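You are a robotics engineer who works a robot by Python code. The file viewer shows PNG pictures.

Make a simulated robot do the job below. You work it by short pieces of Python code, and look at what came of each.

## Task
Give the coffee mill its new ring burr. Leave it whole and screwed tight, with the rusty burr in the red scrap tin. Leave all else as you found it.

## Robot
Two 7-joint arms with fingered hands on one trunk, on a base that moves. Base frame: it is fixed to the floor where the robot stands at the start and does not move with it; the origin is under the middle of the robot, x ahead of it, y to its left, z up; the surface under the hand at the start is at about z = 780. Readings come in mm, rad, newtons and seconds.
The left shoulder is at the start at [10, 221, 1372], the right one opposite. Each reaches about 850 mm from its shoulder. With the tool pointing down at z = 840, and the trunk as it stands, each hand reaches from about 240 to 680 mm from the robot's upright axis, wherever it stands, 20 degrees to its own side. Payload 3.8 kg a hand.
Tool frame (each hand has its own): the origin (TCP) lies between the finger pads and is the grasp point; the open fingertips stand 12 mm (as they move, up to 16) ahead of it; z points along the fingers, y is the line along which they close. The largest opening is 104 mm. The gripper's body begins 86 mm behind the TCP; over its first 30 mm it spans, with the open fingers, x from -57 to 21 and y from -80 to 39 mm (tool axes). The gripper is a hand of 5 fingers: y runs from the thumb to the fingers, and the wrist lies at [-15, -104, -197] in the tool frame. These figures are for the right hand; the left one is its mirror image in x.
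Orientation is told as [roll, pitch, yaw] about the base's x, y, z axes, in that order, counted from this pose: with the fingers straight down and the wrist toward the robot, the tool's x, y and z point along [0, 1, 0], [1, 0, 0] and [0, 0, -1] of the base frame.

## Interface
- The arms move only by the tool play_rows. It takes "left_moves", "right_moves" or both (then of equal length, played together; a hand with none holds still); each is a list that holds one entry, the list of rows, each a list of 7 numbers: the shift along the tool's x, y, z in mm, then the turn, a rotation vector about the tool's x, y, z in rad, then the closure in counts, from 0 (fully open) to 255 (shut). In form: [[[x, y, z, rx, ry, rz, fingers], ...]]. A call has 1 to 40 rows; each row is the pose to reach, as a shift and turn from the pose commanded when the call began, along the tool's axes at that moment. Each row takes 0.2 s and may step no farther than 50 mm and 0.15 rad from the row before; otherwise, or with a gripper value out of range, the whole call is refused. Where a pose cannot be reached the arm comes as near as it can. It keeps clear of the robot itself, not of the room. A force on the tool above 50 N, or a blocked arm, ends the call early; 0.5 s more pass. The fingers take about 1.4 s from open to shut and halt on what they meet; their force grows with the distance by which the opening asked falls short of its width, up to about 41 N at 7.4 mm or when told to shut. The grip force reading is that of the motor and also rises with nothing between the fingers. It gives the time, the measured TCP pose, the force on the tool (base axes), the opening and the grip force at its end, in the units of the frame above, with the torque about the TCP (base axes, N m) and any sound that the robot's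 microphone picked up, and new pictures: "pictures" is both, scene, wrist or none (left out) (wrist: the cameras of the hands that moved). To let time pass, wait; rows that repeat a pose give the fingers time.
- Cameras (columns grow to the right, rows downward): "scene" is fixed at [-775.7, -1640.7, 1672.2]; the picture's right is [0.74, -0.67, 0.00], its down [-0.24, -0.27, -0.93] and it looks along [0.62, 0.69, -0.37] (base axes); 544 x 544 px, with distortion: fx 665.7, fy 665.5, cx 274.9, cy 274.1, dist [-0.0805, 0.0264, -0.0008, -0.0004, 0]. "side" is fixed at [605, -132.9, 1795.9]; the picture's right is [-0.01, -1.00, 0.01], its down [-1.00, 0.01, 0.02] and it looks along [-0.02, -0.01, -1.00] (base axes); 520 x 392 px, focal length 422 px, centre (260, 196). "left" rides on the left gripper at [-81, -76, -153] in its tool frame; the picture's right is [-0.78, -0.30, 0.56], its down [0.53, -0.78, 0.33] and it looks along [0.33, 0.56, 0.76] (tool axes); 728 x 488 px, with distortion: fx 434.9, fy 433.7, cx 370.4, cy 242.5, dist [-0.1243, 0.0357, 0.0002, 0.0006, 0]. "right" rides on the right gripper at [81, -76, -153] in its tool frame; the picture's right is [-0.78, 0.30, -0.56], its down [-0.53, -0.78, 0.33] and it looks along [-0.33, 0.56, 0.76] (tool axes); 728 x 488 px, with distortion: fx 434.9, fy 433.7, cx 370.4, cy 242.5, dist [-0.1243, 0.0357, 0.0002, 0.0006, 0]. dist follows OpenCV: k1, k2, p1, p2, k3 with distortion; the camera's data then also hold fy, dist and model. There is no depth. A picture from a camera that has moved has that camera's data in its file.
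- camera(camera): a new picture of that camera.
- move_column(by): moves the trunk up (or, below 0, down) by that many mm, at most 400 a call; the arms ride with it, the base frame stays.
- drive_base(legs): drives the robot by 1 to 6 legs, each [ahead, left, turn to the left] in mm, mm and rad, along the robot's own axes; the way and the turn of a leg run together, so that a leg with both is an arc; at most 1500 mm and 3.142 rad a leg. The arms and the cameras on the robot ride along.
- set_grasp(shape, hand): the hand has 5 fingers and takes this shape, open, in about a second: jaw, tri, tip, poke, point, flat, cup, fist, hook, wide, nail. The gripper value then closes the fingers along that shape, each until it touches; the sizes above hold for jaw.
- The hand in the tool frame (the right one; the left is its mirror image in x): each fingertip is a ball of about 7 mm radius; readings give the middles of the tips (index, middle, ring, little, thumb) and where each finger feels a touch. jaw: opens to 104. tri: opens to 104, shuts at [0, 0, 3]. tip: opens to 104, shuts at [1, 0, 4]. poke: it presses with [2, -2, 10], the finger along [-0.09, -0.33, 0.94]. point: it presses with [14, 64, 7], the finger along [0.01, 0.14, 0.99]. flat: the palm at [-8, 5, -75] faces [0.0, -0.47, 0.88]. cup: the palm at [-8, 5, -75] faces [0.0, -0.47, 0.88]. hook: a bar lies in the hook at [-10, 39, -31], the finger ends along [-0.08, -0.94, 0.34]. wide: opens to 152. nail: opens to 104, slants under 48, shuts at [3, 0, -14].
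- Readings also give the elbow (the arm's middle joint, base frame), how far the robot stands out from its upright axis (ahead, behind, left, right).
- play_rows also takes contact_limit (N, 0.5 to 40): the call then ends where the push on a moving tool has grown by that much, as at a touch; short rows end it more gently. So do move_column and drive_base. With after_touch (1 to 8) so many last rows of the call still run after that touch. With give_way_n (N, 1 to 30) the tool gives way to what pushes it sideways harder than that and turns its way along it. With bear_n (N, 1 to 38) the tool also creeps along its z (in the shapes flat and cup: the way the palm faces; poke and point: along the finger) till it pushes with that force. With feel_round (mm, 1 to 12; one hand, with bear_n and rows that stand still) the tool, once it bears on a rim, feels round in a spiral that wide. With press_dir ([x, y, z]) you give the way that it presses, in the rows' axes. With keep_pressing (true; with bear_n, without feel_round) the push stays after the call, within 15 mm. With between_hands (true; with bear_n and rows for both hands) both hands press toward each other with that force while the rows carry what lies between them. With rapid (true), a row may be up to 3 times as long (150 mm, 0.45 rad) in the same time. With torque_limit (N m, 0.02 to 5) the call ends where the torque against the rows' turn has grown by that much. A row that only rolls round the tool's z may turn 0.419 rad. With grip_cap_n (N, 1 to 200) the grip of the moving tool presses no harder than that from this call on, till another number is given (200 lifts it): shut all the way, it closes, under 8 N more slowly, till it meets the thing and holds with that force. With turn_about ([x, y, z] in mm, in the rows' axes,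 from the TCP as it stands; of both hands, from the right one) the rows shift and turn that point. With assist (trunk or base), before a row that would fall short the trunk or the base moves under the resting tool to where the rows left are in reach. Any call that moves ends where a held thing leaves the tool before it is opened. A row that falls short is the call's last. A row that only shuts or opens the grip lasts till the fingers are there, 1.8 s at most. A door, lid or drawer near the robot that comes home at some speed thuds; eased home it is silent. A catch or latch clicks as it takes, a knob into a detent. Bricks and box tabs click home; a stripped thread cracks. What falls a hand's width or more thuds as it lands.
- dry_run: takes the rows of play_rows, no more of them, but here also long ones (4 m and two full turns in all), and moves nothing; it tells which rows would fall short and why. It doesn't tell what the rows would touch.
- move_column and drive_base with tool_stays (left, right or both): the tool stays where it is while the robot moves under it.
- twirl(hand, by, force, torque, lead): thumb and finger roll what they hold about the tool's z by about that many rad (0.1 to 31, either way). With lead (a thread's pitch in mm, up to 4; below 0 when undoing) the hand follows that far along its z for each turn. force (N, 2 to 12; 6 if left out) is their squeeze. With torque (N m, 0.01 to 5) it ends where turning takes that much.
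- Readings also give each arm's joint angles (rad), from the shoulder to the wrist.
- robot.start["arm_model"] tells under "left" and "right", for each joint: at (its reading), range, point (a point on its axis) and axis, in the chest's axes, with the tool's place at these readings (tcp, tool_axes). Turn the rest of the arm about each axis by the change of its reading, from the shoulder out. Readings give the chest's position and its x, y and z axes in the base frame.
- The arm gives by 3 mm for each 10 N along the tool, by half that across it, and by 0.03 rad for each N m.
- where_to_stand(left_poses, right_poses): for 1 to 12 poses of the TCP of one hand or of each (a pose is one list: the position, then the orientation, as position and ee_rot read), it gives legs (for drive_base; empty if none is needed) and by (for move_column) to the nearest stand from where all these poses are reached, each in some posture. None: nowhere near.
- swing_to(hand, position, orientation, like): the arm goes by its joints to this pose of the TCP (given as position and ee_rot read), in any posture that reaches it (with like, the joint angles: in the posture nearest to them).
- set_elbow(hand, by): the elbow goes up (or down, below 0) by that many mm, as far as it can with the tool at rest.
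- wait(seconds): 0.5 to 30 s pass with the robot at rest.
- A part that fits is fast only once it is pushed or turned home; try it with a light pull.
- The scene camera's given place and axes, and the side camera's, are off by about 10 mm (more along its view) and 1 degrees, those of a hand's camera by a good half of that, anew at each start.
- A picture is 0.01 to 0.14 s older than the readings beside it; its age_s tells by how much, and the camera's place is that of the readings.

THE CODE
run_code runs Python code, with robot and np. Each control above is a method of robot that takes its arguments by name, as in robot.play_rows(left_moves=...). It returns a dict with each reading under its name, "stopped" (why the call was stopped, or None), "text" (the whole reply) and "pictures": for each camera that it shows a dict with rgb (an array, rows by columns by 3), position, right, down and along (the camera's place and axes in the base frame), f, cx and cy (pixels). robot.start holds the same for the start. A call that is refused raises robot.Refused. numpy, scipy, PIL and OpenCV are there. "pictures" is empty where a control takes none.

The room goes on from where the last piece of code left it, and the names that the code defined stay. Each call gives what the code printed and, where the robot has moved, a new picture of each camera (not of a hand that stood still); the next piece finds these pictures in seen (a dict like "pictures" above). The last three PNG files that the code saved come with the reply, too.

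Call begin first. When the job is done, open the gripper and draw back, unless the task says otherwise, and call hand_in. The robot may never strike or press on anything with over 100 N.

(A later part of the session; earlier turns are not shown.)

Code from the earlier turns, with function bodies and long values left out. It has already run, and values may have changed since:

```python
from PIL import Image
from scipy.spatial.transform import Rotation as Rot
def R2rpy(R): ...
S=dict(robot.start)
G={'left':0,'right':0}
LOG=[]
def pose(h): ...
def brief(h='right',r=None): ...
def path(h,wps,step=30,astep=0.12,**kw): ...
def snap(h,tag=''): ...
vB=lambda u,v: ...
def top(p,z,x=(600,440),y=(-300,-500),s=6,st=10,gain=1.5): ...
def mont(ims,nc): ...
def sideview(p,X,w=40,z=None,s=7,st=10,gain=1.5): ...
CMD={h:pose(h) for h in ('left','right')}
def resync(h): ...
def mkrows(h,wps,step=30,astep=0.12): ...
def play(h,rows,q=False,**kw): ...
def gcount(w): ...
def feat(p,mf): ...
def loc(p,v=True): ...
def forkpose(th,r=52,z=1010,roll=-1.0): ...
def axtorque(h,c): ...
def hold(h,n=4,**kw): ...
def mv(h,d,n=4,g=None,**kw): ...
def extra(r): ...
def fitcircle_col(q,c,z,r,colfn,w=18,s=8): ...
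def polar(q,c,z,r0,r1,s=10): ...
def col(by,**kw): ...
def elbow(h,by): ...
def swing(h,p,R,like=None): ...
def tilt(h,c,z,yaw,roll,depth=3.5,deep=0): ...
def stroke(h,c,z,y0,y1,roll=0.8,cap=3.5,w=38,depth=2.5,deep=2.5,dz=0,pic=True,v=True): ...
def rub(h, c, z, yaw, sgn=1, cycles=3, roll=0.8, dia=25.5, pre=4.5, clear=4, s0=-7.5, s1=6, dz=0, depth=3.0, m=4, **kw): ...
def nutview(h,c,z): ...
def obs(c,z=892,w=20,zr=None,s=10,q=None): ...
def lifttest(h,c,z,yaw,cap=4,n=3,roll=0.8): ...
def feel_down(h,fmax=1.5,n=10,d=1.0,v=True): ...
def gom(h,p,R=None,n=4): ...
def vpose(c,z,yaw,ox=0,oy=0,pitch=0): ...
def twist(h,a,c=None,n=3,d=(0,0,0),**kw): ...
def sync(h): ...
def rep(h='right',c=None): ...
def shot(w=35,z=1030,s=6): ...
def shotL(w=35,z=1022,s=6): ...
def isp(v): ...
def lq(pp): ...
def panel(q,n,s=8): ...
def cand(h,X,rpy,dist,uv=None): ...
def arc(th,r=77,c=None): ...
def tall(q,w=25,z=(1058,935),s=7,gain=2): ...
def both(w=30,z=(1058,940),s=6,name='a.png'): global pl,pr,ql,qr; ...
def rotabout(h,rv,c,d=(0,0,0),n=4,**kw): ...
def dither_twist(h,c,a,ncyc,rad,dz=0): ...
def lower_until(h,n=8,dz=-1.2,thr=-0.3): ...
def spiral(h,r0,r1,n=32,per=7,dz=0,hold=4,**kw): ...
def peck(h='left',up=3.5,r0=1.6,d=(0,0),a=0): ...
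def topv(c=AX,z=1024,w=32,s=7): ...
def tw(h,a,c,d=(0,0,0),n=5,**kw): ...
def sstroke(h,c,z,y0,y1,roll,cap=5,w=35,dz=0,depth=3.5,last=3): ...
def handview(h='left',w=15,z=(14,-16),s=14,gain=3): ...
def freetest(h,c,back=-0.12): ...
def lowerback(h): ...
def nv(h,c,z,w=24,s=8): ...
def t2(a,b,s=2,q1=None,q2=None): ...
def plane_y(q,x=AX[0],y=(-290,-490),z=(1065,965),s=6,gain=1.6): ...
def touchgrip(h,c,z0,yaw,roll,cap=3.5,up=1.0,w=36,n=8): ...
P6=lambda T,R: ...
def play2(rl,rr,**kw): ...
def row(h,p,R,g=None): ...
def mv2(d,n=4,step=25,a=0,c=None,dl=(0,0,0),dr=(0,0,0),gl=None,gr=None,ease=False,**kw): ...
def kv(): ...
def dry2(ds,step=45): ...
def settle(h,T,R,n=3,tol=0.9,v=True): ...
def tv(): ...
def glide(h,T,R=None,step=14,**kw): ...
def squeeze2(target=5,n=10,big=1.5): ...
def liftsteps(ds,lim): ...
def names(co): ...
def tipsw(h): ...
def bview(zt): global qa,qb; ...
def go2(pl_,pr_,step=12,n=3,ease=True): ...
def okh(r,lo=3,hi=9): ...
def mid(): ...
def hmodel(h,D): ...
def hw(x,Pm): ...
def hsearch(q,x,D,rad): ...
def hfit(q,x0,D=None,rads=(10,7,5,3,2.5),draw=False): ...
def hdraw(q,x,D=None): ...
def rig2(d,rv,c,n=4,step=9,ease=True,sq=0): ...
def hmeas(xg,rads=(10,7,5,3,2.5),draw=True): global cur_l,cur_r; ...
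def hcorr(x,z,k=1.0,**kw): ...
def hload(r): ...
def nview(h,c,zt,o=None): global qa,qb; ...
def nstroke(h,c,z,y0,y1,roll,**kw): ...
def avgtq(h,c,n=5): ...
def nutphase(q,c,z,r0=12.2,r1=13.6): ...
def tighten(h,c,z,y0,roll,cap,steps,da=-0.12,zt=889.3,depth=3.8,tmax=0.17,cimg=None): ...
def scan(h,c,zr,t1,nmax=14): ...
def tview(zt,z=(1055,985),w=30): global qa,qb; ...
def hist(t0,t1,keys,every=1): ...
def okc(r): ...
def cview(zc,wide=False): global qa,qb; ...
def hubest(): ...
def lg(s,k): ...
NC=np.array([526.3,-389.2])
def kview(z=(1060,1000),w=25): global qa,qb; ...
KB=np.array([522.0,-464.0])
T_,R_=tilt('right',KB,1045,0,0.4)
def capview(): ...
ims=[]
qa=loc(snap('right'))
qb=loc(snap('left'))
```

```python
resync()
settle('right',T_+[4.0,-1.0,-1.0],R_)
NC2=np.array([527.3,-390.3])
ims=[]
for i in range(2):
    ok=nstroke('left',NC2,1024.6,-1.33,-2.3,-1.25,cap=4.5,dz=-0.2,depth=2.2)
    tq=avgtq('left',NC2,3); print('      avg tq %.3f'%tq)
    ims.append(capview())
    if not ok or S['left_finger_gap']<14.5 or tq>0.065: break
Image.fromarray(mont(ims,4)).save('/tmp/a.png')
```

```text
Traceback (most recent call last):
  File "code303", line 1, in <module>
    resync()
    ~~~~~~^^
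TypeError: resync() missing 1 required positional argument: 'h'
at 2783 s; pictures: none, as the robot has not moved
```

```python
resync('right')
T_,R_=tilt('right',KB,1045,0,0.4)
settle('right',T_+[4.0,-1.0,-1.0],R_)
NC2=np.array([527.3,-390.3])
ims=[]
for i in range(2):
    ok=nstroke('left',NC2,1024.6,-1.33,-2.3,-1.25,cap=4.5,dz=-0.2,depth=2.2)
    tq=avgtq('left',NC2,3); print('      avg tq %.3f'%tq)
    ims.append(capview())
    if not ok or S['left_finger_gap']<14.5 or tq>0.065: break
Image.fromarray(mont(ims,4)).save('/tmp/a.png')
```

```text
t=2785.4 right p=[526.7, -467.4, 1046.6] rot=[0.4, -0.003, 0.002] F=[0.4, 0.1, 0.0] M=[0.03, 0.0, -0.01] gap=31.6 gf=0.1 stop=None
t 2791.2 z 1025.5 gap 12.4 12.3 Fm [-0.21, 0.54, -0.21] tz 0.044 oth [-0.33, 0.01, 0.05] [(0.4, 4.8), None] [(-0.9, 4.1), (0.5, 2.8)] 
     j [0.014, 0.363, -0.346] [523.6, -387.9, 1025.5]
      avg tq 0.024
at 2792 s; pictures: scene, left, side, a.png
```

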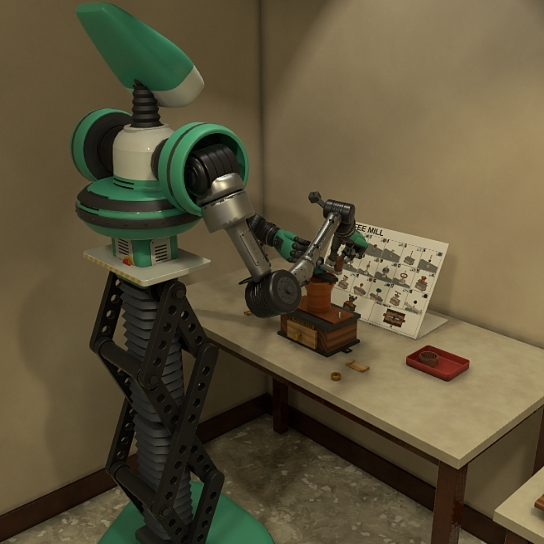

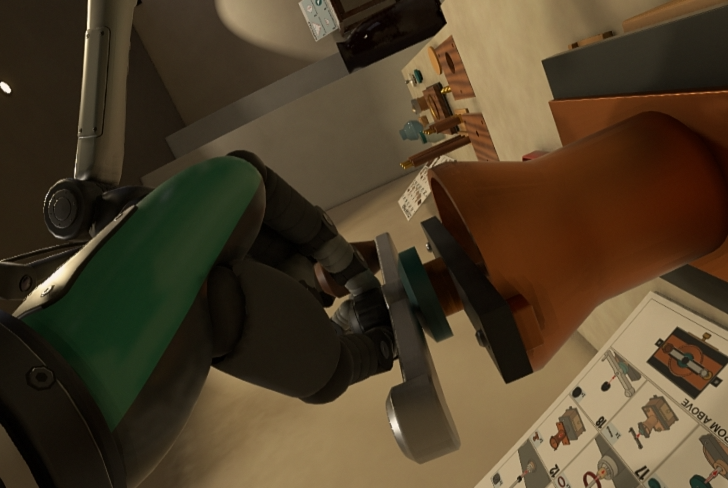

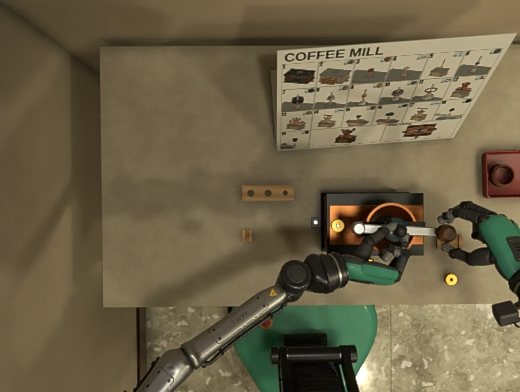

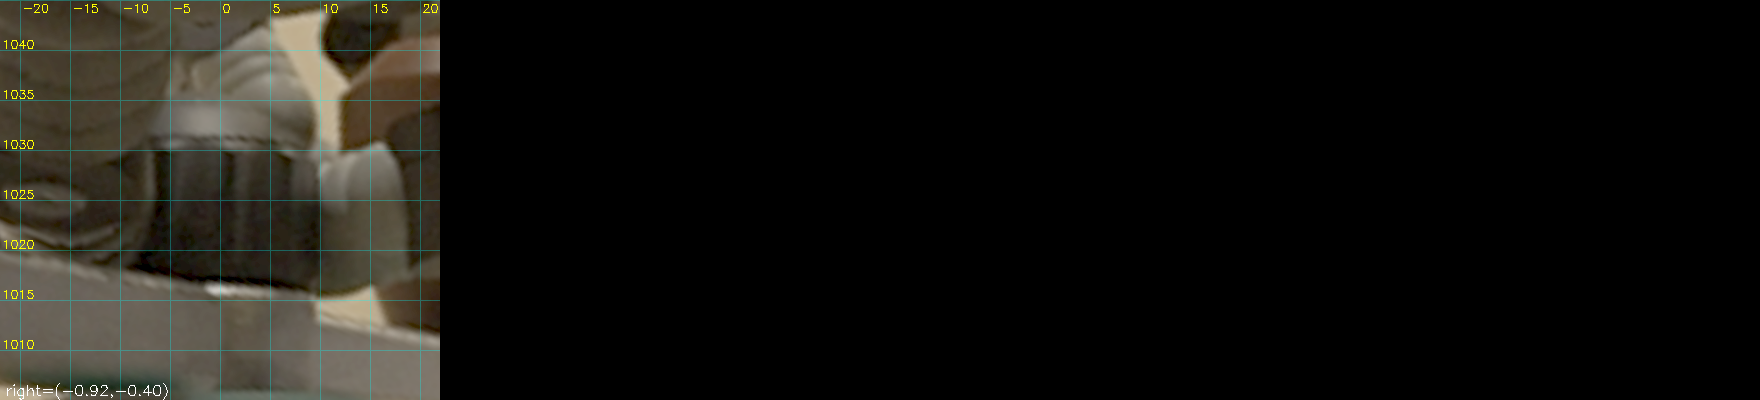

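```python
ims=[]
for i in range(6):
    ok=nstroke('left',NC2,1024.6,-1.33,-2.3,-1.25,cap=4.5,dz=-0.1,depth=2.4)
    tq=avgtq('left',NC2,4); print('      avg tq %.3f'%tq, S.get('right_mean force'))
    ims.append(capview())
    if not ok or tq>0.06: break
Image.fromarray(mont(ims,4)).save('/tmp/a.png')
```

```text
t 2800.2 z 1027.5 gap 16.6 14.1 Fm [-6.05, 2.75, 2.62] tz -0.036 oth [-0.16, -0.01, -0.02] [(-1.3, 6.5), (0.1, 4.5)] [(1.7, 9.3), (3.2, 8.1)] 
     j [0.115, 0.363, -0.415] [520.9, -387.1, 1027.5]
      avg tq -0.025 [0.06, 0.34, 0.49]
at 2802 s; pictures: scene, left, side, a.png
```

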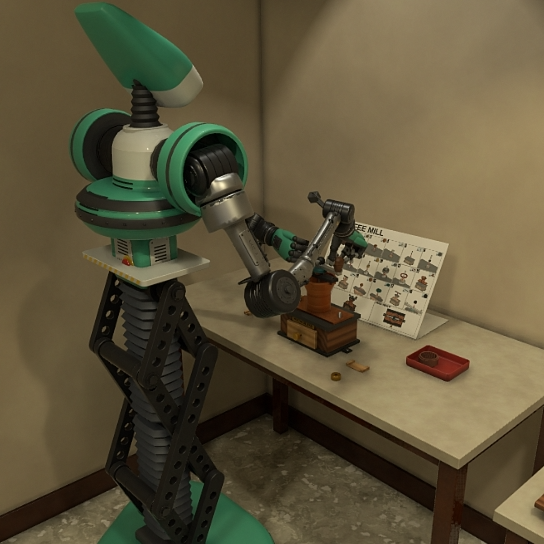

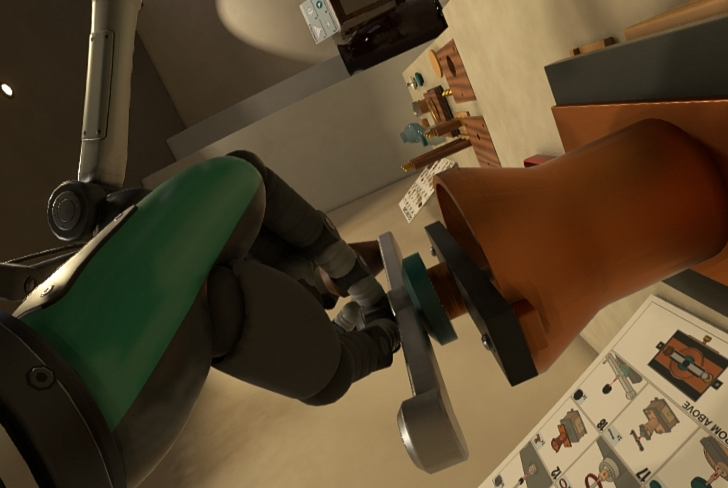

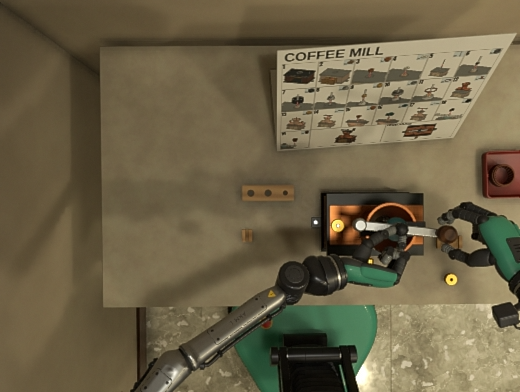

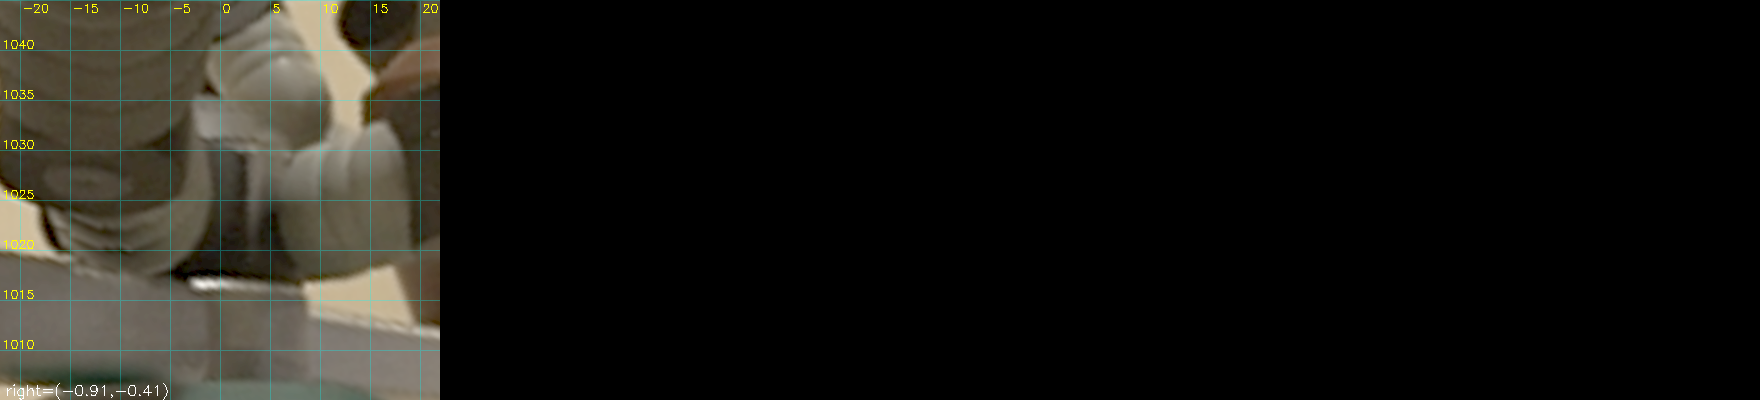

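```python
play('left',[[0,0,0,0,0,0,gcount(35)]]*3)
def capturn(c,z,y0,steps,cap,da=-0.12,depth=2.0,tmax=0.11,roll=-1.25):
    h='left'; c=np.array(c,float)
    if abs(G[h]-gcount(35))>1: play(h,[[0,0,0,0,0,0,gcount(35)]]*2,q=True)
    for k in range(3):
        ycur=R2rpy(CMD[h][1])[2]; m=max(1,int(np.ceil(abs(y0-ycur)/0.12)))
        r=path(h,[tilt(h,c,z,y,roll,depth) for y in np.linspace(ycur,y0,m+1)[1:]],astep=0.149,q=True)
        if not r['stopped']: break
    settle(h,*tilt(h,c,z,y0,roll,depth),tol=0.7,v=False)
    r=mv(h,[0,0,0],g=255,grip_cap_n=cap,n=4); print('   ',r.get(h+'_touch'),tipsw(h)[[0,4]].round(1).tolist())
    view=lambda: top(loc(snap('right'),v=False),1028,(527+22,527-22),(-390+22,-390-22),8,st=500,gain=2.5)
    ims=[view()]; y=y0
    for i in range(steps):
        y+=da; T_,R_=tilt(h,c,z,y,roll,depth); rows=mkrows(h,[(T_,R_)],astep=0.07)
        r=play(h,rows+[rows[-1]]*4,q=True); Fm=r.get(h+'_mean force'); t=r.get(h+'_touch'); Fo=r.get('right_mean force')
        tq=avgtq(h,c,3); ims.append(view())
        print('yaw %.2f tq %.3f'%(S[h+'_ee_rot'][2],tq),'Fm',Fm,'oth',Fo,'gap',S[h+'_finger_gap'],S[h+'_grip_force'],t and [t[0],t[4]],r['stopped'] or '')
        zs=[a[2] for a in (t[0],t[4]) if a] if t else []
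        if r['stopped'] or tq>tmax or np.linalg.norm(Fm)>5 or (zs and np.mean(zs)>6.3): break
    play(h,[[0,0,0,0,0,0,gcount(35)]]*2,q=True); ims.append(view())
    Image.fromarray(mont(ims,5)).save('/tmp/b.png')
capturn(NC2,1024.6,-1.35,8,4.5,depth=1.5)
```

```text
t=2804.6 left p=[519.2, -384.9, 1027.6] rot=[1.252, 0.0, -2.298] F=[0.3, 0.2, -0.3] M=[-0.01, 0.03, -0.03] gap=34.6 gf=0.1 stop=None
  d [0 0 0] p [523.7, -390.4, 1024.8] Fm [-0.3, -0.56, 1.46] M [0.02, 0.07, 0.07] gap 14.6 4.3 
    [[-0.3, 12.7, 3.3], None, None, None, [0.4, -10.6, 3.6]] [[531.5, -404.2, 1023.6], [523.7, -374.3, 1024.4]]
yaw -1.47 tq -0.002 Fm [-11.47, 0.1, 3.44] oth [-0.28, -0.38, -0.08] gap 11.7 4.5 [[3.0, 11.6, 9.0], [2.3, -11.3, 7.2]]
at 2818 s; pictures: scene, left, side, b.png
```

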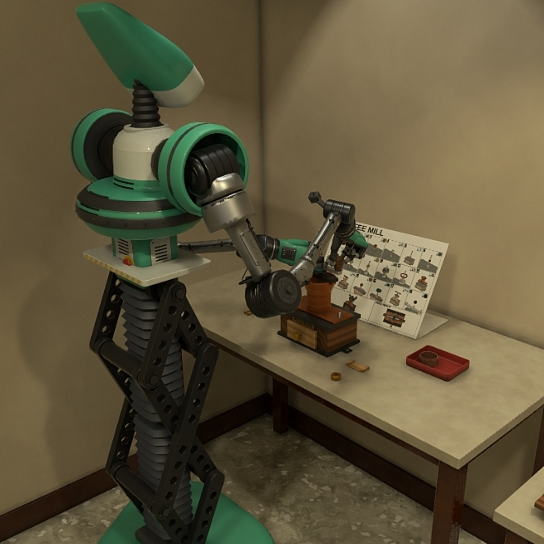

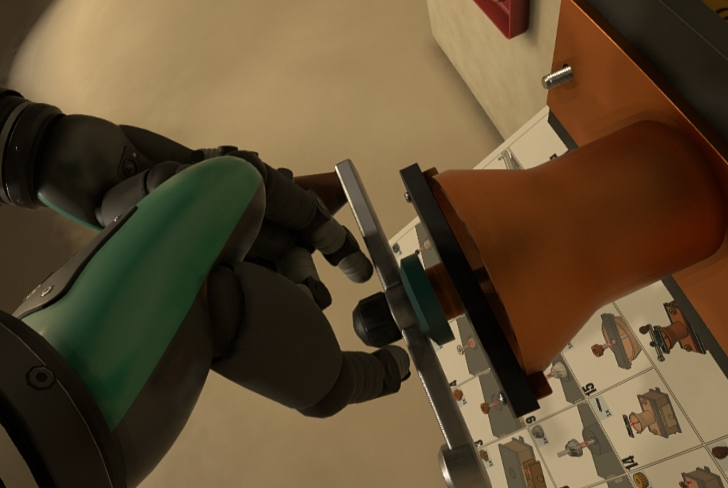

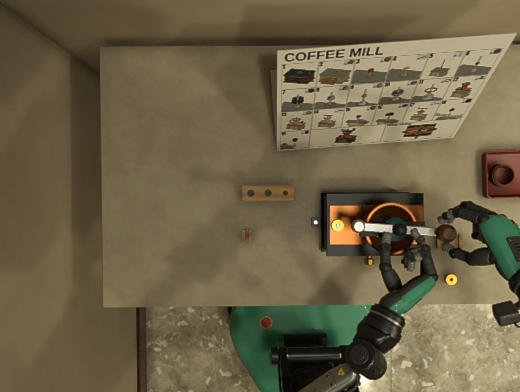

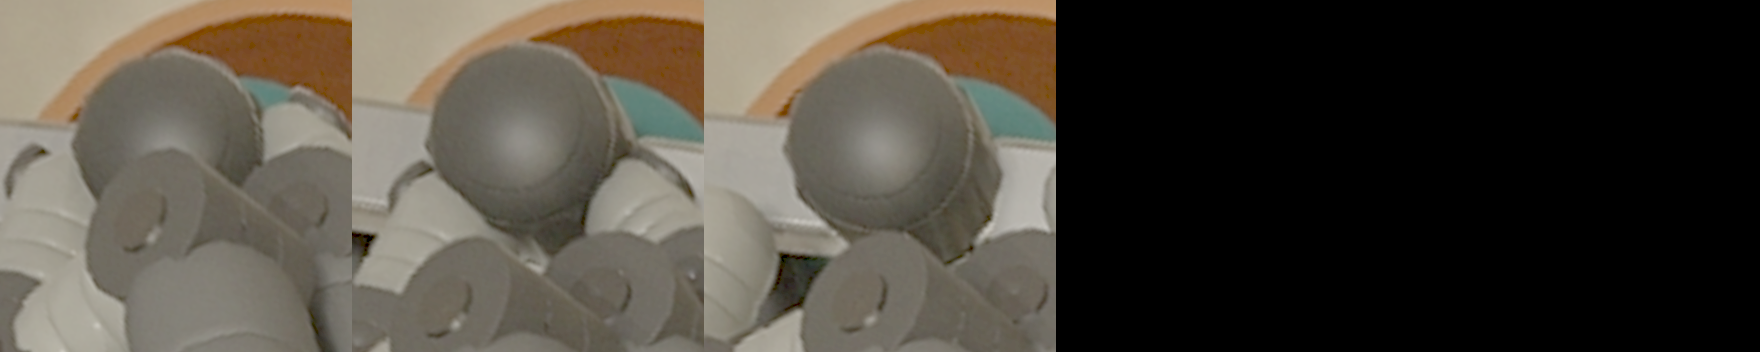

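```python
hist(2790,2820,['left_position','left_ee_rot','left_ft_force','left_finger_gap','left_joint angles'])
print(CMD['left'][0])
```

```text
2791.2 [523.6, -387.9, 1025.5] [1.256, 0.0, -2.297] [0.7, 1.2, -0.6] 12.3 [1.089, 0.564, -1.726, 1.501, 0.014, 0.363, -0.346]
2791.7 [523.2, -388.2, 1025.3] [1.256, 0.0, -2.297] [0.9, 0.9, -0.6] 12.3 [1.087, 0.564, -1.724, 1.501, 0.014, 0.361, -0.346]
2792.2 [525.4, -387.9, 1025.0] [1.256, 0.0, -2.297] [0.6, 2.1, -0.2] 12.3 [1.087, 0.564, -1.724, 1.501, 0.014, 0.361, -0.346]
2793.8 [525.2, -388.4, 1024.9] [1.256, 0.0, -2.299] [0.4, -0.3, 0.8] 32.2 [1.087, 0.562, -1.726, 1.501, 0.014, 0.363, -0.346]
2795.8 [524.9, -390.3, 1024.5] [1.243, 0.002, -1.33] [-0.5, 0.5, 0.1] 32.6 [0.188, 0.12, -0.949, 1.696, -0.707, -0.661, -0.405]
2797.7 [524.6, -390.6, 1025.0] [1.247, 0.001, -1.333] [0.3, -2.1, 0.7] 16.6 [0.188, 0.122, -0.949, 1.698, -0.707, -0.66, -0.405]
2800.2 [520.9, -387.1, 1027.5] [1.254, -0.001, -2.3] [-6.9, 4.4, 1.9] 14.1 [1.127, 0.565, -1.778, 1.511, 0.115, 0.363, -0.415]
2800.8 [520.6, -386.8, 1027.4] [1.254, -0.001, -2.302] [-6.7, 3.0, 2.1] 11.5 [1.127, 0.567, -1.778, 1.513, 0.113, 0.365, -0.415]
2801.3 [520.6, -386.9, 1027.4] [1.254, -0.001, -2.302] [-7.4, 3.3, 1.5] 11.5 [1.127, 0.567, -1.778, 1.513, 0.113, 0.365, -0.415]
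2801.8 [520.6, -386.9, 1027.4] [1.254, -0.001, -2.302] [-7.3, 3.8, 2.0] 11.5 [1.127, 0.567, -1.778, 1.511, 0.113, 0.365, -0.415]
2804.6 [519.2, -384.9, 1027.6] [1.252, 0.0, -2.298] [0.3, 0.2, -0.3] 34.6 [1.124, 0.576, -1.775, 1.529, 0.112, 0.354, -0.419]
2806.6 [531.1, -392.6, 1021.9] [1.25, -0.003, -1.349] [-0.5, -0.7, 2.5] 35.0 [0.129, 0.058, -0.859, 1.667, -0.682, -0.571, -0.527]
2808.0 [525.5, -394.2, 1027.0] [1.247, -0.003, -1.35] [-0.6, -0.2, 0.2] 35.0 [0.122, 0.065, -0.866, 1.693, -0.675, -0.586, -0.536]
2808.7 [527.2, -390.8, 1026.3] [1.247, -0.003, -1.35] [-0.1, 0.0, -0.4] 35.0 [0.119, 0.073, -0.862, 1.696, -0.674, -0.579, -0.534]
2809.8 [526.5, -389.0, 1023.7] [1.247, -0.005, -1.35] [0.2, 0.9, 2.5] 34.9 [0.113, 0.075, -0.86, 1.698, -0.679, -0.576, -0.531]
2810.4 [525.4, -390.4, 1025.3] [1.247, -0.005, -1.35] [0.3, 0.1, 0.5] 34.9 [0.113, 0.072, -0.862, 1.696, -0.679, -0.579, -0.531]
2812.2 [523.7, -390.4, 1024.8] [1.248, -0.003, -1.351] [0.8, -0.7, 0.6] 14.6 [0.112, 0.073, -0.862, 1.7, -0.681, -0.578, -0.531]
2814.2 [519.2, -391.7, 1025.3] [1.251, 0.005, -1.476] [-10.0, -0.8, 2.8] 11.7 [0.185, 0.19, -0.92, 1.742, -0.489, -0.529, -0.599]
2814.7 [519.2, -391.8, 1025.3] [1.249, 0.004, -1.473] [-11.1, 0.3, 3.1] 11.7 [0.187, 0.19, -0.92, 1.742, -0.489, -0.531, -0.6]
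2815.2 [519.2, -391.8, 1025.3] [1.249, 0.004, -1.473] [-10.4, 0.6, 2.9] 11.7 [0.187, 0.19, -0.92, 1.742, -0.489, -0.531, -0.6]
2817.7 [519.7, -392.7, 1025.9] [1.25, 0.006, -1.472] [0.5, 0.7, -0.8] 32.3 [0.178, 0.188, -0.92, 1.747, -0.501, -0.534, -0.599]
[ 520.4  -391.92 1024.89]
at 2818 s; pictures: none, as the robot has not moved
```

```python
for s in LOG:
    try:
        t=lg(s,'time_s')
        if 886<=t<=935: print(t,*[lg(s,k) for k in ('left_position','left_ee_rot','left_ft_force','left_moment','left_finger_gap','left_grip_force','right_ft_force')], 'HEARD' if 'heard' in s else '')
    except Exception as e: pass
```

```text
886.5 [527.5, -389.9, 1022.9] [1.257, -0.025, -2.18] [0.5, -1.0, -0.1] [-0.01, -0.02, 0.01] 37.8 0.2 [1.0, -0.8, 0.1] 
887.5 [525.3, -388.7, 1025.9] [1.243, 0.005, -1.945] [-0.7, 0.3, -0.3] [0.0, -0.04, -0.01] 37.7 0.0 [0.1, 0.8, 0.5] 
887.8 [522.5, -387.4, 1025.2] [1.243, 0.005, -1.945] [0.7, -0.1, -1.1] [-0.02, 0.01, 0.0] 37.7 0.1 [-0.2, -0.7, -1.1] 
889.6 [522.5, -387.5, 1025.1] [1.243, 0.005, -1.945] [0.0, 0.9, 0.0] [-0.01, 0.01, -0.01] 21.2 3.3 [-0.1, 0.2, -0.2] 
890.5 [522.6, -387.5, 1025.0] [1.243, 0.005, -1.945] [1.3, -0.2, 0.8] [-0.03, 0.01, 0.0] 22.1 5.2 [0.0, -0.2, -0.5] 
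891.4 [522.5, -387.5, 1025.0] [1.243, 0.005, -1.945] [0.2, -0.3, 0.3] [-0.02, -0.01, 0.0] 20.8 6.7 [0.6, 0.8, 0.2] 
892.5 [522.3, -387.4, 1025.0] [1.247, 0.005, -1.846] [0.9, -0.2, -0.3] [0.04, 0.0, 0.0] 20.3 6.0 [0.5, 0.2, -0.6] 
893.7 [522.6, -387.7, 1025.3] [1.249, 0.002, -1.745] [-0.2, 0.3, 0.7] [-0.06, -0.01, 0.02] 20.4 7.0 [-0.2, 0.6, -0.4] 
895.4 [522.7, -387.8, 1025.8] [1.247, 0.005, -1.647] [0.8, -0.7, -1.3] [0.01, 0.04, -0.01] 21.7 6.4 [-0.4, -0.3, 0.8] 
896.5 [522.1, -388.7, 1026.4] [1.247, 0.003, -1.546] [-0.5, 0.0, -0.1] [0.03, 0.02, -0.02] 21.7 6.3 [0.4, -0.7, -0.1] 
897.6 [522.0, -389.2, 1026.4] [1.246, 0.001, -1.45] [-0.4, 0.4, 0.5] [-0.01, 0.01, -0.04] 21.6 6.4 [1.1, 0.0, -0.2] 
898.7 [522.1, -389.3, 1025.0] [1.245, 0.003, -1.344] [0.2, 0.2, 0.6] [0.01, -0.03, -0.03] 21.6 6.0 [0.4, -0.2, -0.7] 
901.0 [522.5, -389.9, 1025.7] [1.245, 0.001, -1.344] [0.6, 0.4, 0.3] [0.0, 0.02, 0.03] 34.8 0.1 [0.4, -0.9, -0.2] 
902.9 [523.9, -387.5, 1025.9] [1.254, -0.002, -2.3] [-0.2, 0.1, -0.7] [0.0, 0.02, 0.01] 34.7 0.1 [0.1, 0.9, 0.3] 
904.4 [524.1, -387.6, 1026.1] [1.254, -0.001, -2.3] [0.4, -0.5, 0.4] [0.02, 0.03, -0.02] 22.1 4.8 [0.3, 0.1, 0.0] 
906.5 [524.6, -388.8, 1025.0] [1.249, 0.001, -1.332] [-0.6, -1.4, 0.7] [0.04, 0.0, -0.04] 21.4 5.1 [0.8, -0.1, -0.3] 
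908.0 [524.8, -389.1, 1024.9] [1.251, 0.001, -1.333] [0.4, -0.7, 0.2] [-0.01, 0.0, -0.02] 35.0 0.0 [0.0, 0.6, 0.1] 
909.9 [523.5, -385.2, 1025.4] [1.25, 0.006, -2.3] [-0.7, -0.3, -0.5] [-0.01, -0.02, -0.02] 35.2 0.1 [0.2, 0.1, 0.0] 
911.2 [523.4, -385.3, 1025.8] [1.25, 0.006, -2.3] [-0.5, 1.0, 0.3] [-0.01, -0.01, 0.01] 21.3 4.6 [0.6, 0.4, 0.1] 
913.4 [523.1, -390.1, 1026.2] [1.25, 0.002, -1.329] [0.5, 0.1, 0.7] [0.0, -0.02, -0.01] 23.5 5.1 [0.0, 0.4, -0.6] 
914.9 [523.1, -390.5, 1026.7] [1.252, 0.002, -1.329] [-0.2, -0.6, -0.2] [0.0, 0.0, -0.02] 37.4 0.1 [0.3, -1.1, 0.5] 
916.8 [523.8, -387.2, 1024.5] [1.251, -0.005, -2.301] [0.4, -0.4, -0.1] [0.03, 0.01, 0.0] 38.0 0.0 [-0.4, 0.2, -0.7] 
918.7 [524.0, -387.1, 1024.8] [1.25, -0.005, -2.299] [1.0, 1.4, 0.4] [0.01, 0.02, 0.0] 24.6 5.1 [0.0, -0.1, 0.1] 
921.0 [522.6, -389.1, 1024.8] [1.251, 0.0, -1.334] [-0.6, 0.2, -0.2] [0.02, 0.0, 0.01] 23.6 5.0 [-0.3, 0.5, -0.1] 
922.5 [523.0, -389.0, 1026.6] [1.251, 0.0, -1.334] [0.2, -0.2, 1.1] [-0.02, -0.03, -0.01] 37.1 0.0 [-0.3, 0.3, -0.3] 
924.4 [524.4, -387.6, 1025.5] [1.251, -0.004, -2.297] [-0.8, 0.1, 0.1] [-0.04, -0.02, -0.01] 37.5 0.1 [0.9, 0.2, 0.0] 
926.1 [524.5, -386.9, 1025.9] [1.249, -0.003, -2.3] [-0.7, 0.1, 0.2] [-0.01, 0.02, 0.02] 23.3 4.7 [0.4, -0.8, 0.7] 
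928.9 [522.4, -388.7, 1026.8] [1.246, 0.0, -1.328] [0.5, -0.1, -0.4] [0.04, -0.02, 0.0] 22.6 5.0 [0.2, 0.0, -0.6] 
930.4 [522.7, -388.7, 1026.8] [1.246, 0.0, -1.328] [0.3, 0.7, -0.3] [0.03, -0.01, 0.03] 35.8 0.0 [-0.1, -0.1, 0.3] 
932.4 [523.7, -386.4, 1025.0] [1.254, 0.002, -2.302] [0.7, 0.4, 0.2] [0.01, 0.0, 0.0] 35.9 0.1 [0.2, -0.2, 0.8] 
933.9 [524.0, -386.7, 1025.0] [1.253, 0.001, -2.302] [0.9, -0.4, -0.3] [-0.01, 0.04, 0.03] 18.3 5.8 [-0.3, -0.2, -0.3]
at 2818 s; pictures: none, as the robot has not moved
```

```python
def lpinch(c,z,yaw,cap,depth=2.5,roll=-1.25):
    h='left'
    if abs(G[h]-gcount(35))>1: play(h,[[0,0,0,0,0,0,gcount(35)]]*2,q=True)
    ycur=R2rpy(CMD[h][1])[2]; m=max(1,int(np.ceil(abs(yaw-ycur)/0.08)))
    path(h,[tilt(h,c,z,y,roll,depth) for y in np.linspace(ycur,yaw,m+1)[1:]],astep=0.149,q=True)
    settle(h,*tilt(h,c,z,yaw,roll,depth),tol=0.8,v=True)
cv_=lambda: top(loc(snap('right'),v=False),1028,(527+25,527-25),(-390+25,-390-25),8,st=500,gain=2.5)
lpinch([528.3,-390.3],1026.2,-1.75,5)
print(S['left_joint angles'])
kview()
```

```text
t=2821.0 left p=[526.0, -390.9, 1029.0] rot=[1.25, 0.004, -1.749] F=[0.5, -0.8, -0.5] M=[0.02, 0.0, 0.02] gap=32.3 gf=0.1 stop=None
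[0.454, 0.442, -1.114, 1.752, -0.089, -0.332, -0.663]
at 2821 s; pictures: scene, left, side, a.png
```

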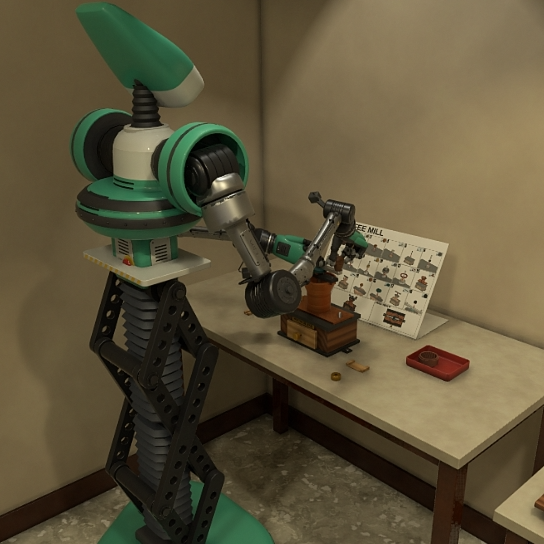

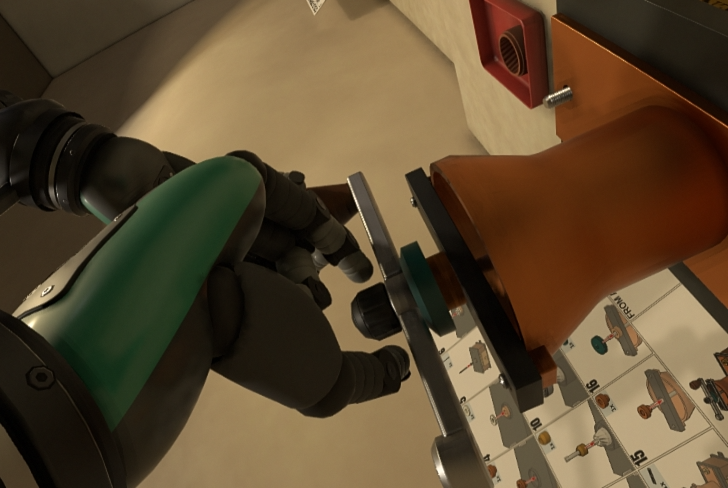

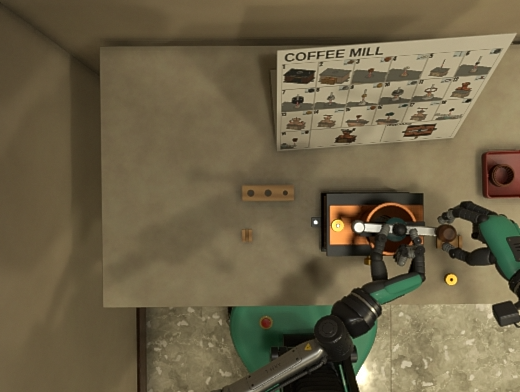

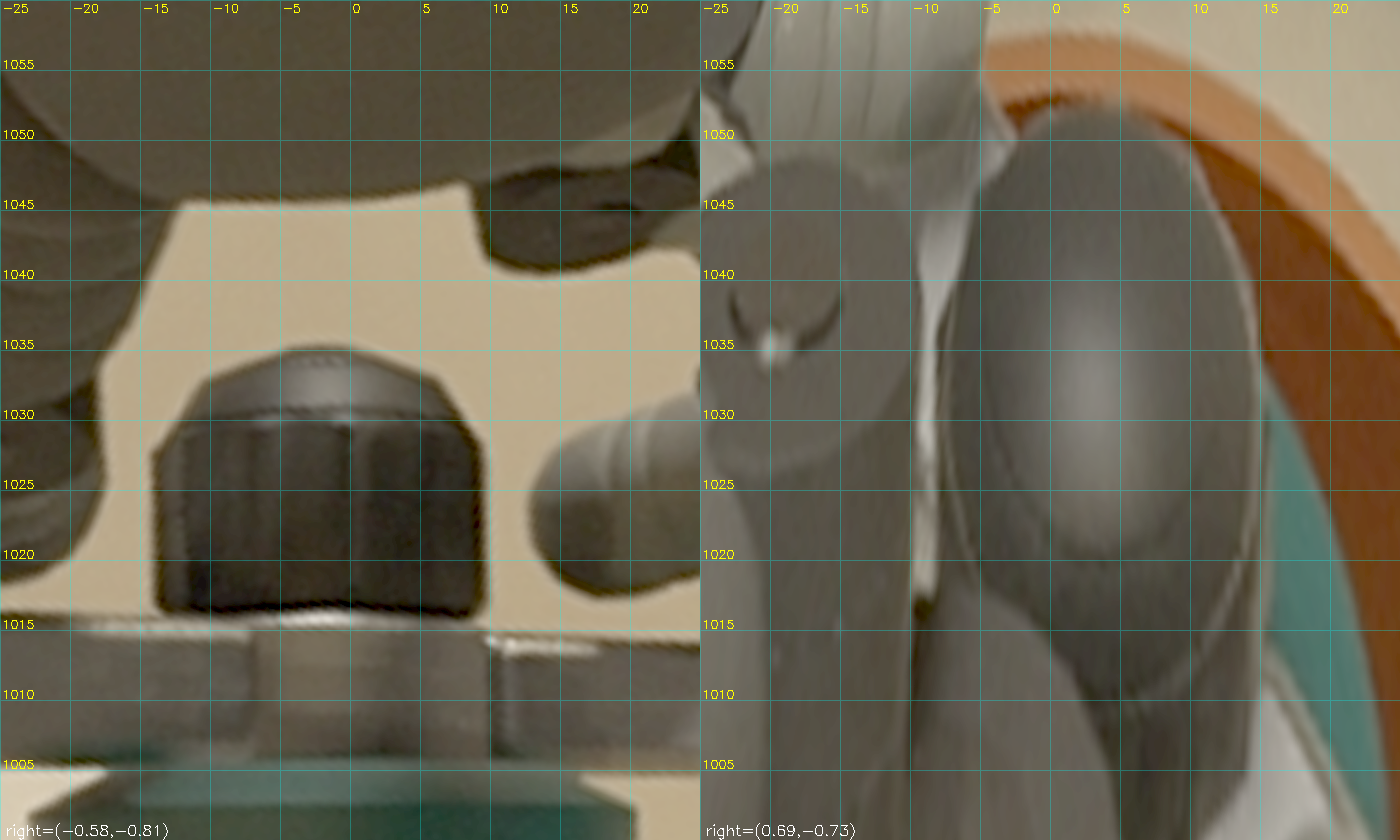

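```python
lpinch([530.3,-390.0],1026.0,-1.75,5)
r=mv('left',[0,0,0],g=255,grip_cap_n=4,n=5); print(r.get('left_touch'),tipsw('left')[[0,4]].round(1).tolist())
r=mv('left',[0,0,0],n=5); print(r.get('left_touch'), r.get('right_touch'))
Image.fromarray(cv_()).save('/tmp/a.png')
```

```text
t=2823.7 left p=[526.6, -389.5, 1028.1] rot=[1.25, 0.005, -1.75] F=[-0.6, -0.1, 0.2] M=[-0.01, 0.03, -0.01] gap=32.3 gf=0.0 stop=None
  d [0 0 0] p [526.7, -389.7, 1027.6] Fm [-0.12, 0.1, 0.02] M [-0.01, -0.02, -0.01] gap 18.3 3.9 
[[0.5, 13.0, 3.8], None, None, None, [-0.1, -11.3, 3.5]] [[527.2, -406.7, 1026.7], [532.9, -373.7, 1027.0]]
  d [0 0 0] p [526.7, -389.7, 1027.6] Fm [-0.16, -0.05, 0.26] M [-0.05, 0.02, -0.02] gap 18.3 3.8 
[[-0.2, 13.5, 4.1], None, None, None, [0.8, -12.0, 2.3]] None
at 2827 s; pictures: scene, left, side, a.png
```

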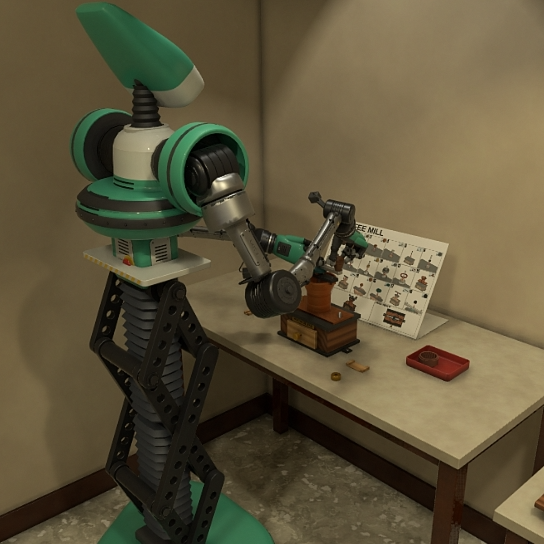

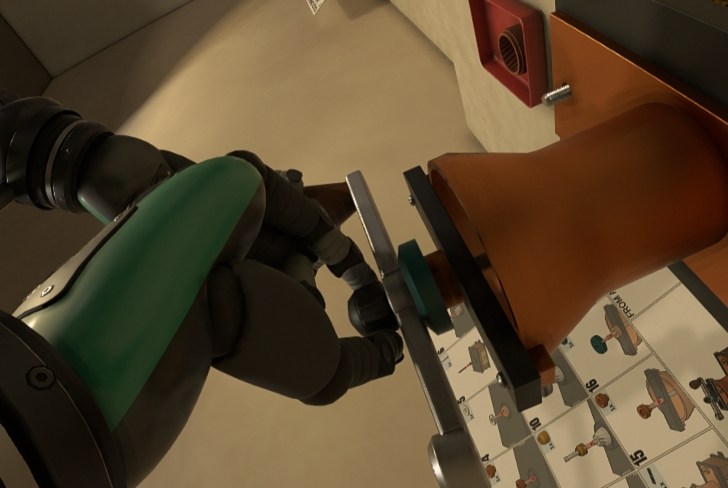

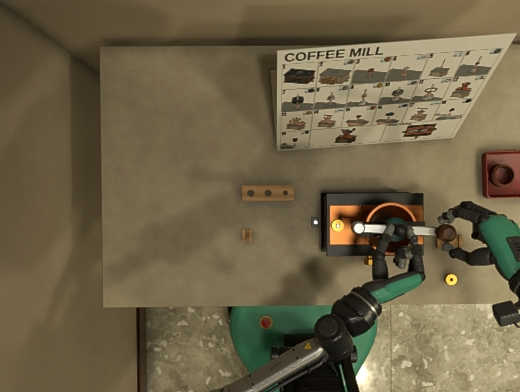

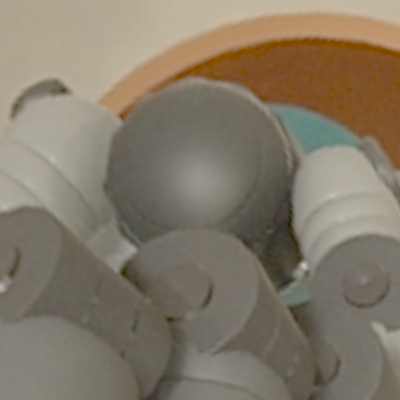

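```python
r=mv('left',[0,0,0],n=5,grip_cap_n=7); print(r.get('left_touch'))
def crankturn(n,da=0.05,tmax=0.11):
    global ims
    ims=[cv_()]
    for i in range(n):
        p,R=CMD['right']; Q=Rot.from_rotvec([0,0,da]).as_matrix(); c=np.array([528,-390,p[2]])
        rows=mkrows('right',[(c+Q@(p-c),Q@R)],astep=0.03)
        r=play('right',rows+[rows[-1]]*5,q=True); Fr=np.array(r.get('right_mean force')); Fl=r.get('left_mean force'); t=r.get('left_touch')
        rr=pose('right')[0]-c; tqr=(rr[0]*Fr[1]-rr[1]*Fr[0])/1000
        tq=avgtq('left',[528,-390],3); ims.append(cv_())
        print('yaw %.2f'%S['right_ee_rot'][2],S['right_position'],'Fr',Fr,'tqr %.3f tql %.3f'%(tqr,tq),'Fl',Fl,'gap',S['left_finger_gap'],t and [t[0],t[4]],r['stopped'] or '')
        zs=[a[2] for a in (t[0],t[4]) if a] if t else []
        if r['stopped'] or abs(tqr)>tmax or np.linalg.norm(Fl)>5 or (zs and np.mean(zs)>6.3): break
    Image.fromarray(mont(ims,4)).save('/tmp/b.png')
crankturn(7)
```

```text
d [0 0 0] p [526.8, -389.8, 1027.7] Fm [-0.17, -0.39, -0.04] M [0.01, -0.01, 0.01] gap 18.0 6.6 
[[-0.7, 13.5, 3.8], None, None, None, [0.2, -13.3, 2.6]]
yaw 0.05 [528.4, -468.2, 1046.8] Fr [-0.27 -0.02 -0.14] tqr -0.021 tql 0.003 Fl [-0.4, -0.24, 0.48] gap 18.0 [[-1.0, 12.8, 3.6], [-0.5, -11.3, 3.2]] 
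yaw 0.10 [534.8, -467.7, 1046.5] Fr [-0.29 -0.09  0.03] tqr -0.023 tql 0.013 Fl [-0.08, -0.12, 1.07] gap 18.0 [[-0.5, 12.7, 3.7], [-0.6, -11.3, 3.4]] 
yaw 0.15 [536.9, -466.6, 1047.2] Fr [-0.42 -0.1   0.15] tqr -0.033 tql 0.013 Fl [0.08, -0.46, 0.48] gap 17.0 [[-0.9, 12.7, 4.3], [-1.1, -11.1, 2.6]] 
yaw 0.20 [540.7, -465.7, 1045.6] Fr [-0.58 -0.1  -0.01] tqr -0.045 tql 0.010 Fl [0.32, 0.0, -0.24] gap 17.0 [[-0.5, 12.8, 3.7], [-1.3, -12.3, 2.3]] 
yaw 0.25 [544.1, -465.9, 1047.3] Fr [-0.35  0.08  0.12] tqr -0.025 tql 0.027 Fl [0.43, -0.08, 0.14] gap 17.0 [[0.0, 13.1, 3.6], [-1.1, -12.0, 3.1]] 
yaw 0.29 [547.4, -463.8, 1046.8] Fr [-0.06 -0.03 -0.07] tqr -0.005 tql 0.015 Fl [-2.99, 0.45, 1.01] gap 16.3 [[-0.9, 12.2, 4.2], [-0.4, -13.0, 4.2]] 
yaw 0.35 [552.5, -462.1, 1046.4] Fr [-0.44 -0.42  0.12] tqr -0.042 tql 0.085 Fl [-14.19, 2.98, 6.33] gap 13.4 [[0.5, 9.5, 8.8], [2.9, -12.2, 9.5]]
at 2847 s; pictures: scene, right, left, side, b.png
```

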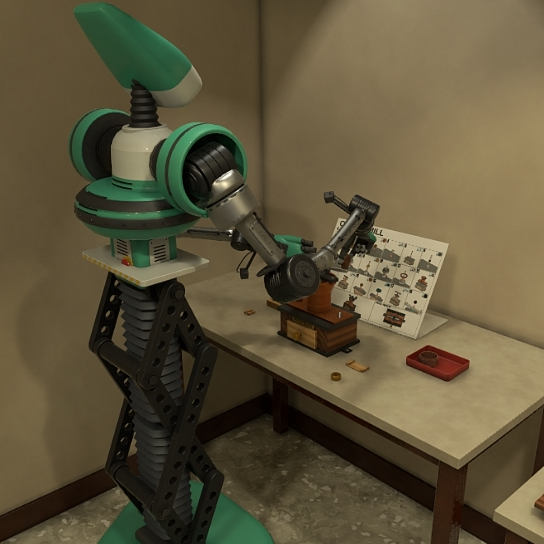

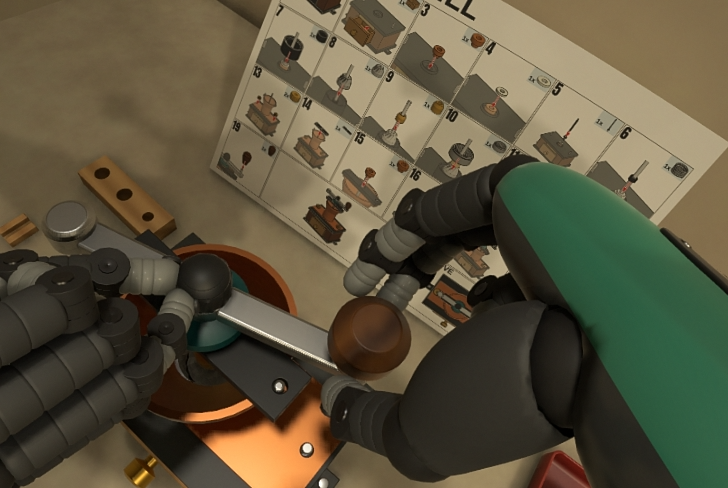

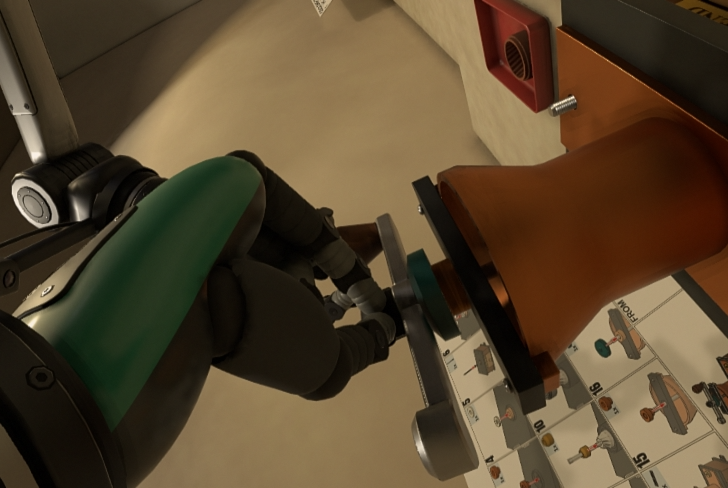

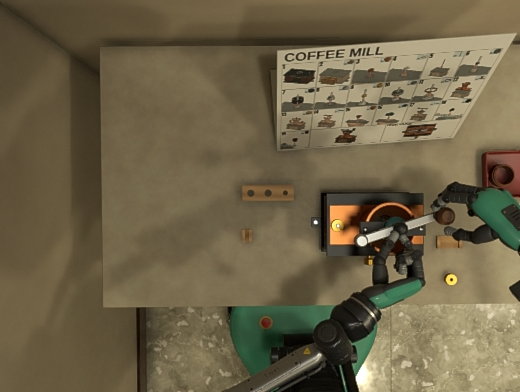

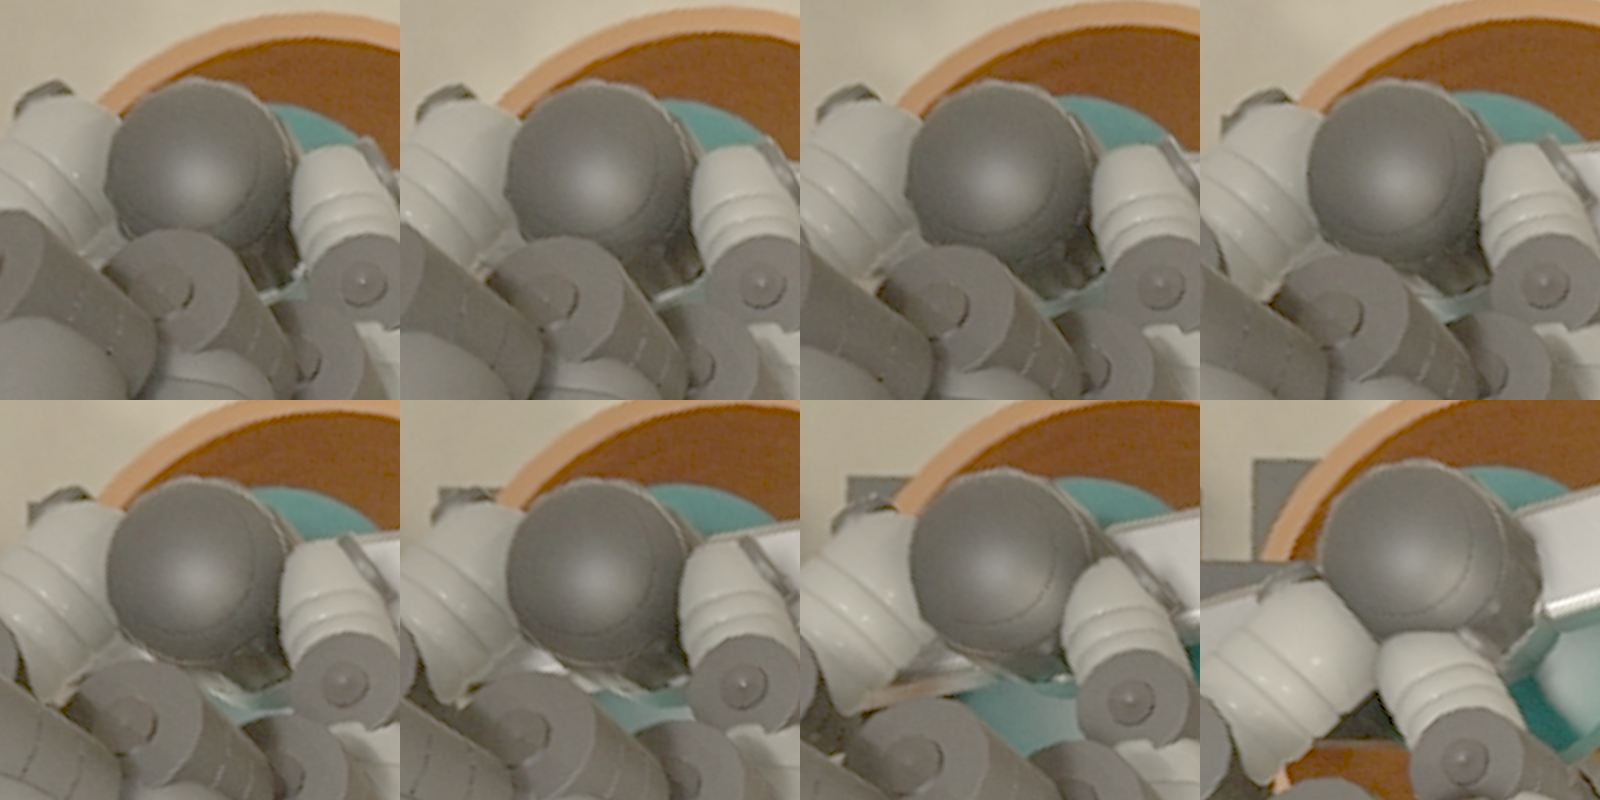

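```python
play('left',[[0,0,0,0,0,0,gcount(40)]]*3)
p,R=CMD['left']
glide('left',p+np.array([-25,5,14.]))
kview()
print(S['left_joint angles'],S['right_joint angles'],S['right_elbow'])
```

```text
t=2850.0 left p=[516.3, -389.5, 1029.6] rot=[1.256, -0.003, -1.754] F=[0.3, 0.2, 0.6] M=[0.0, 0.02, -0.01] gap=39.9 gf=0.1 stop=None
  p [502.4, -384.8, 1040.9] Fm [-0.28, -0.04, 0.15] gap 39.9 
[0.403, 0.489, -1.1, 1.866, -0.112, -0.374, -0.66] [0.347, 0.469, -0.201, 1.681, 0.935, -1.285, 0.047] [174.3, -647.5, 1133.6]
at 2851 s; pictures: scene, right, left, side, a.png
```

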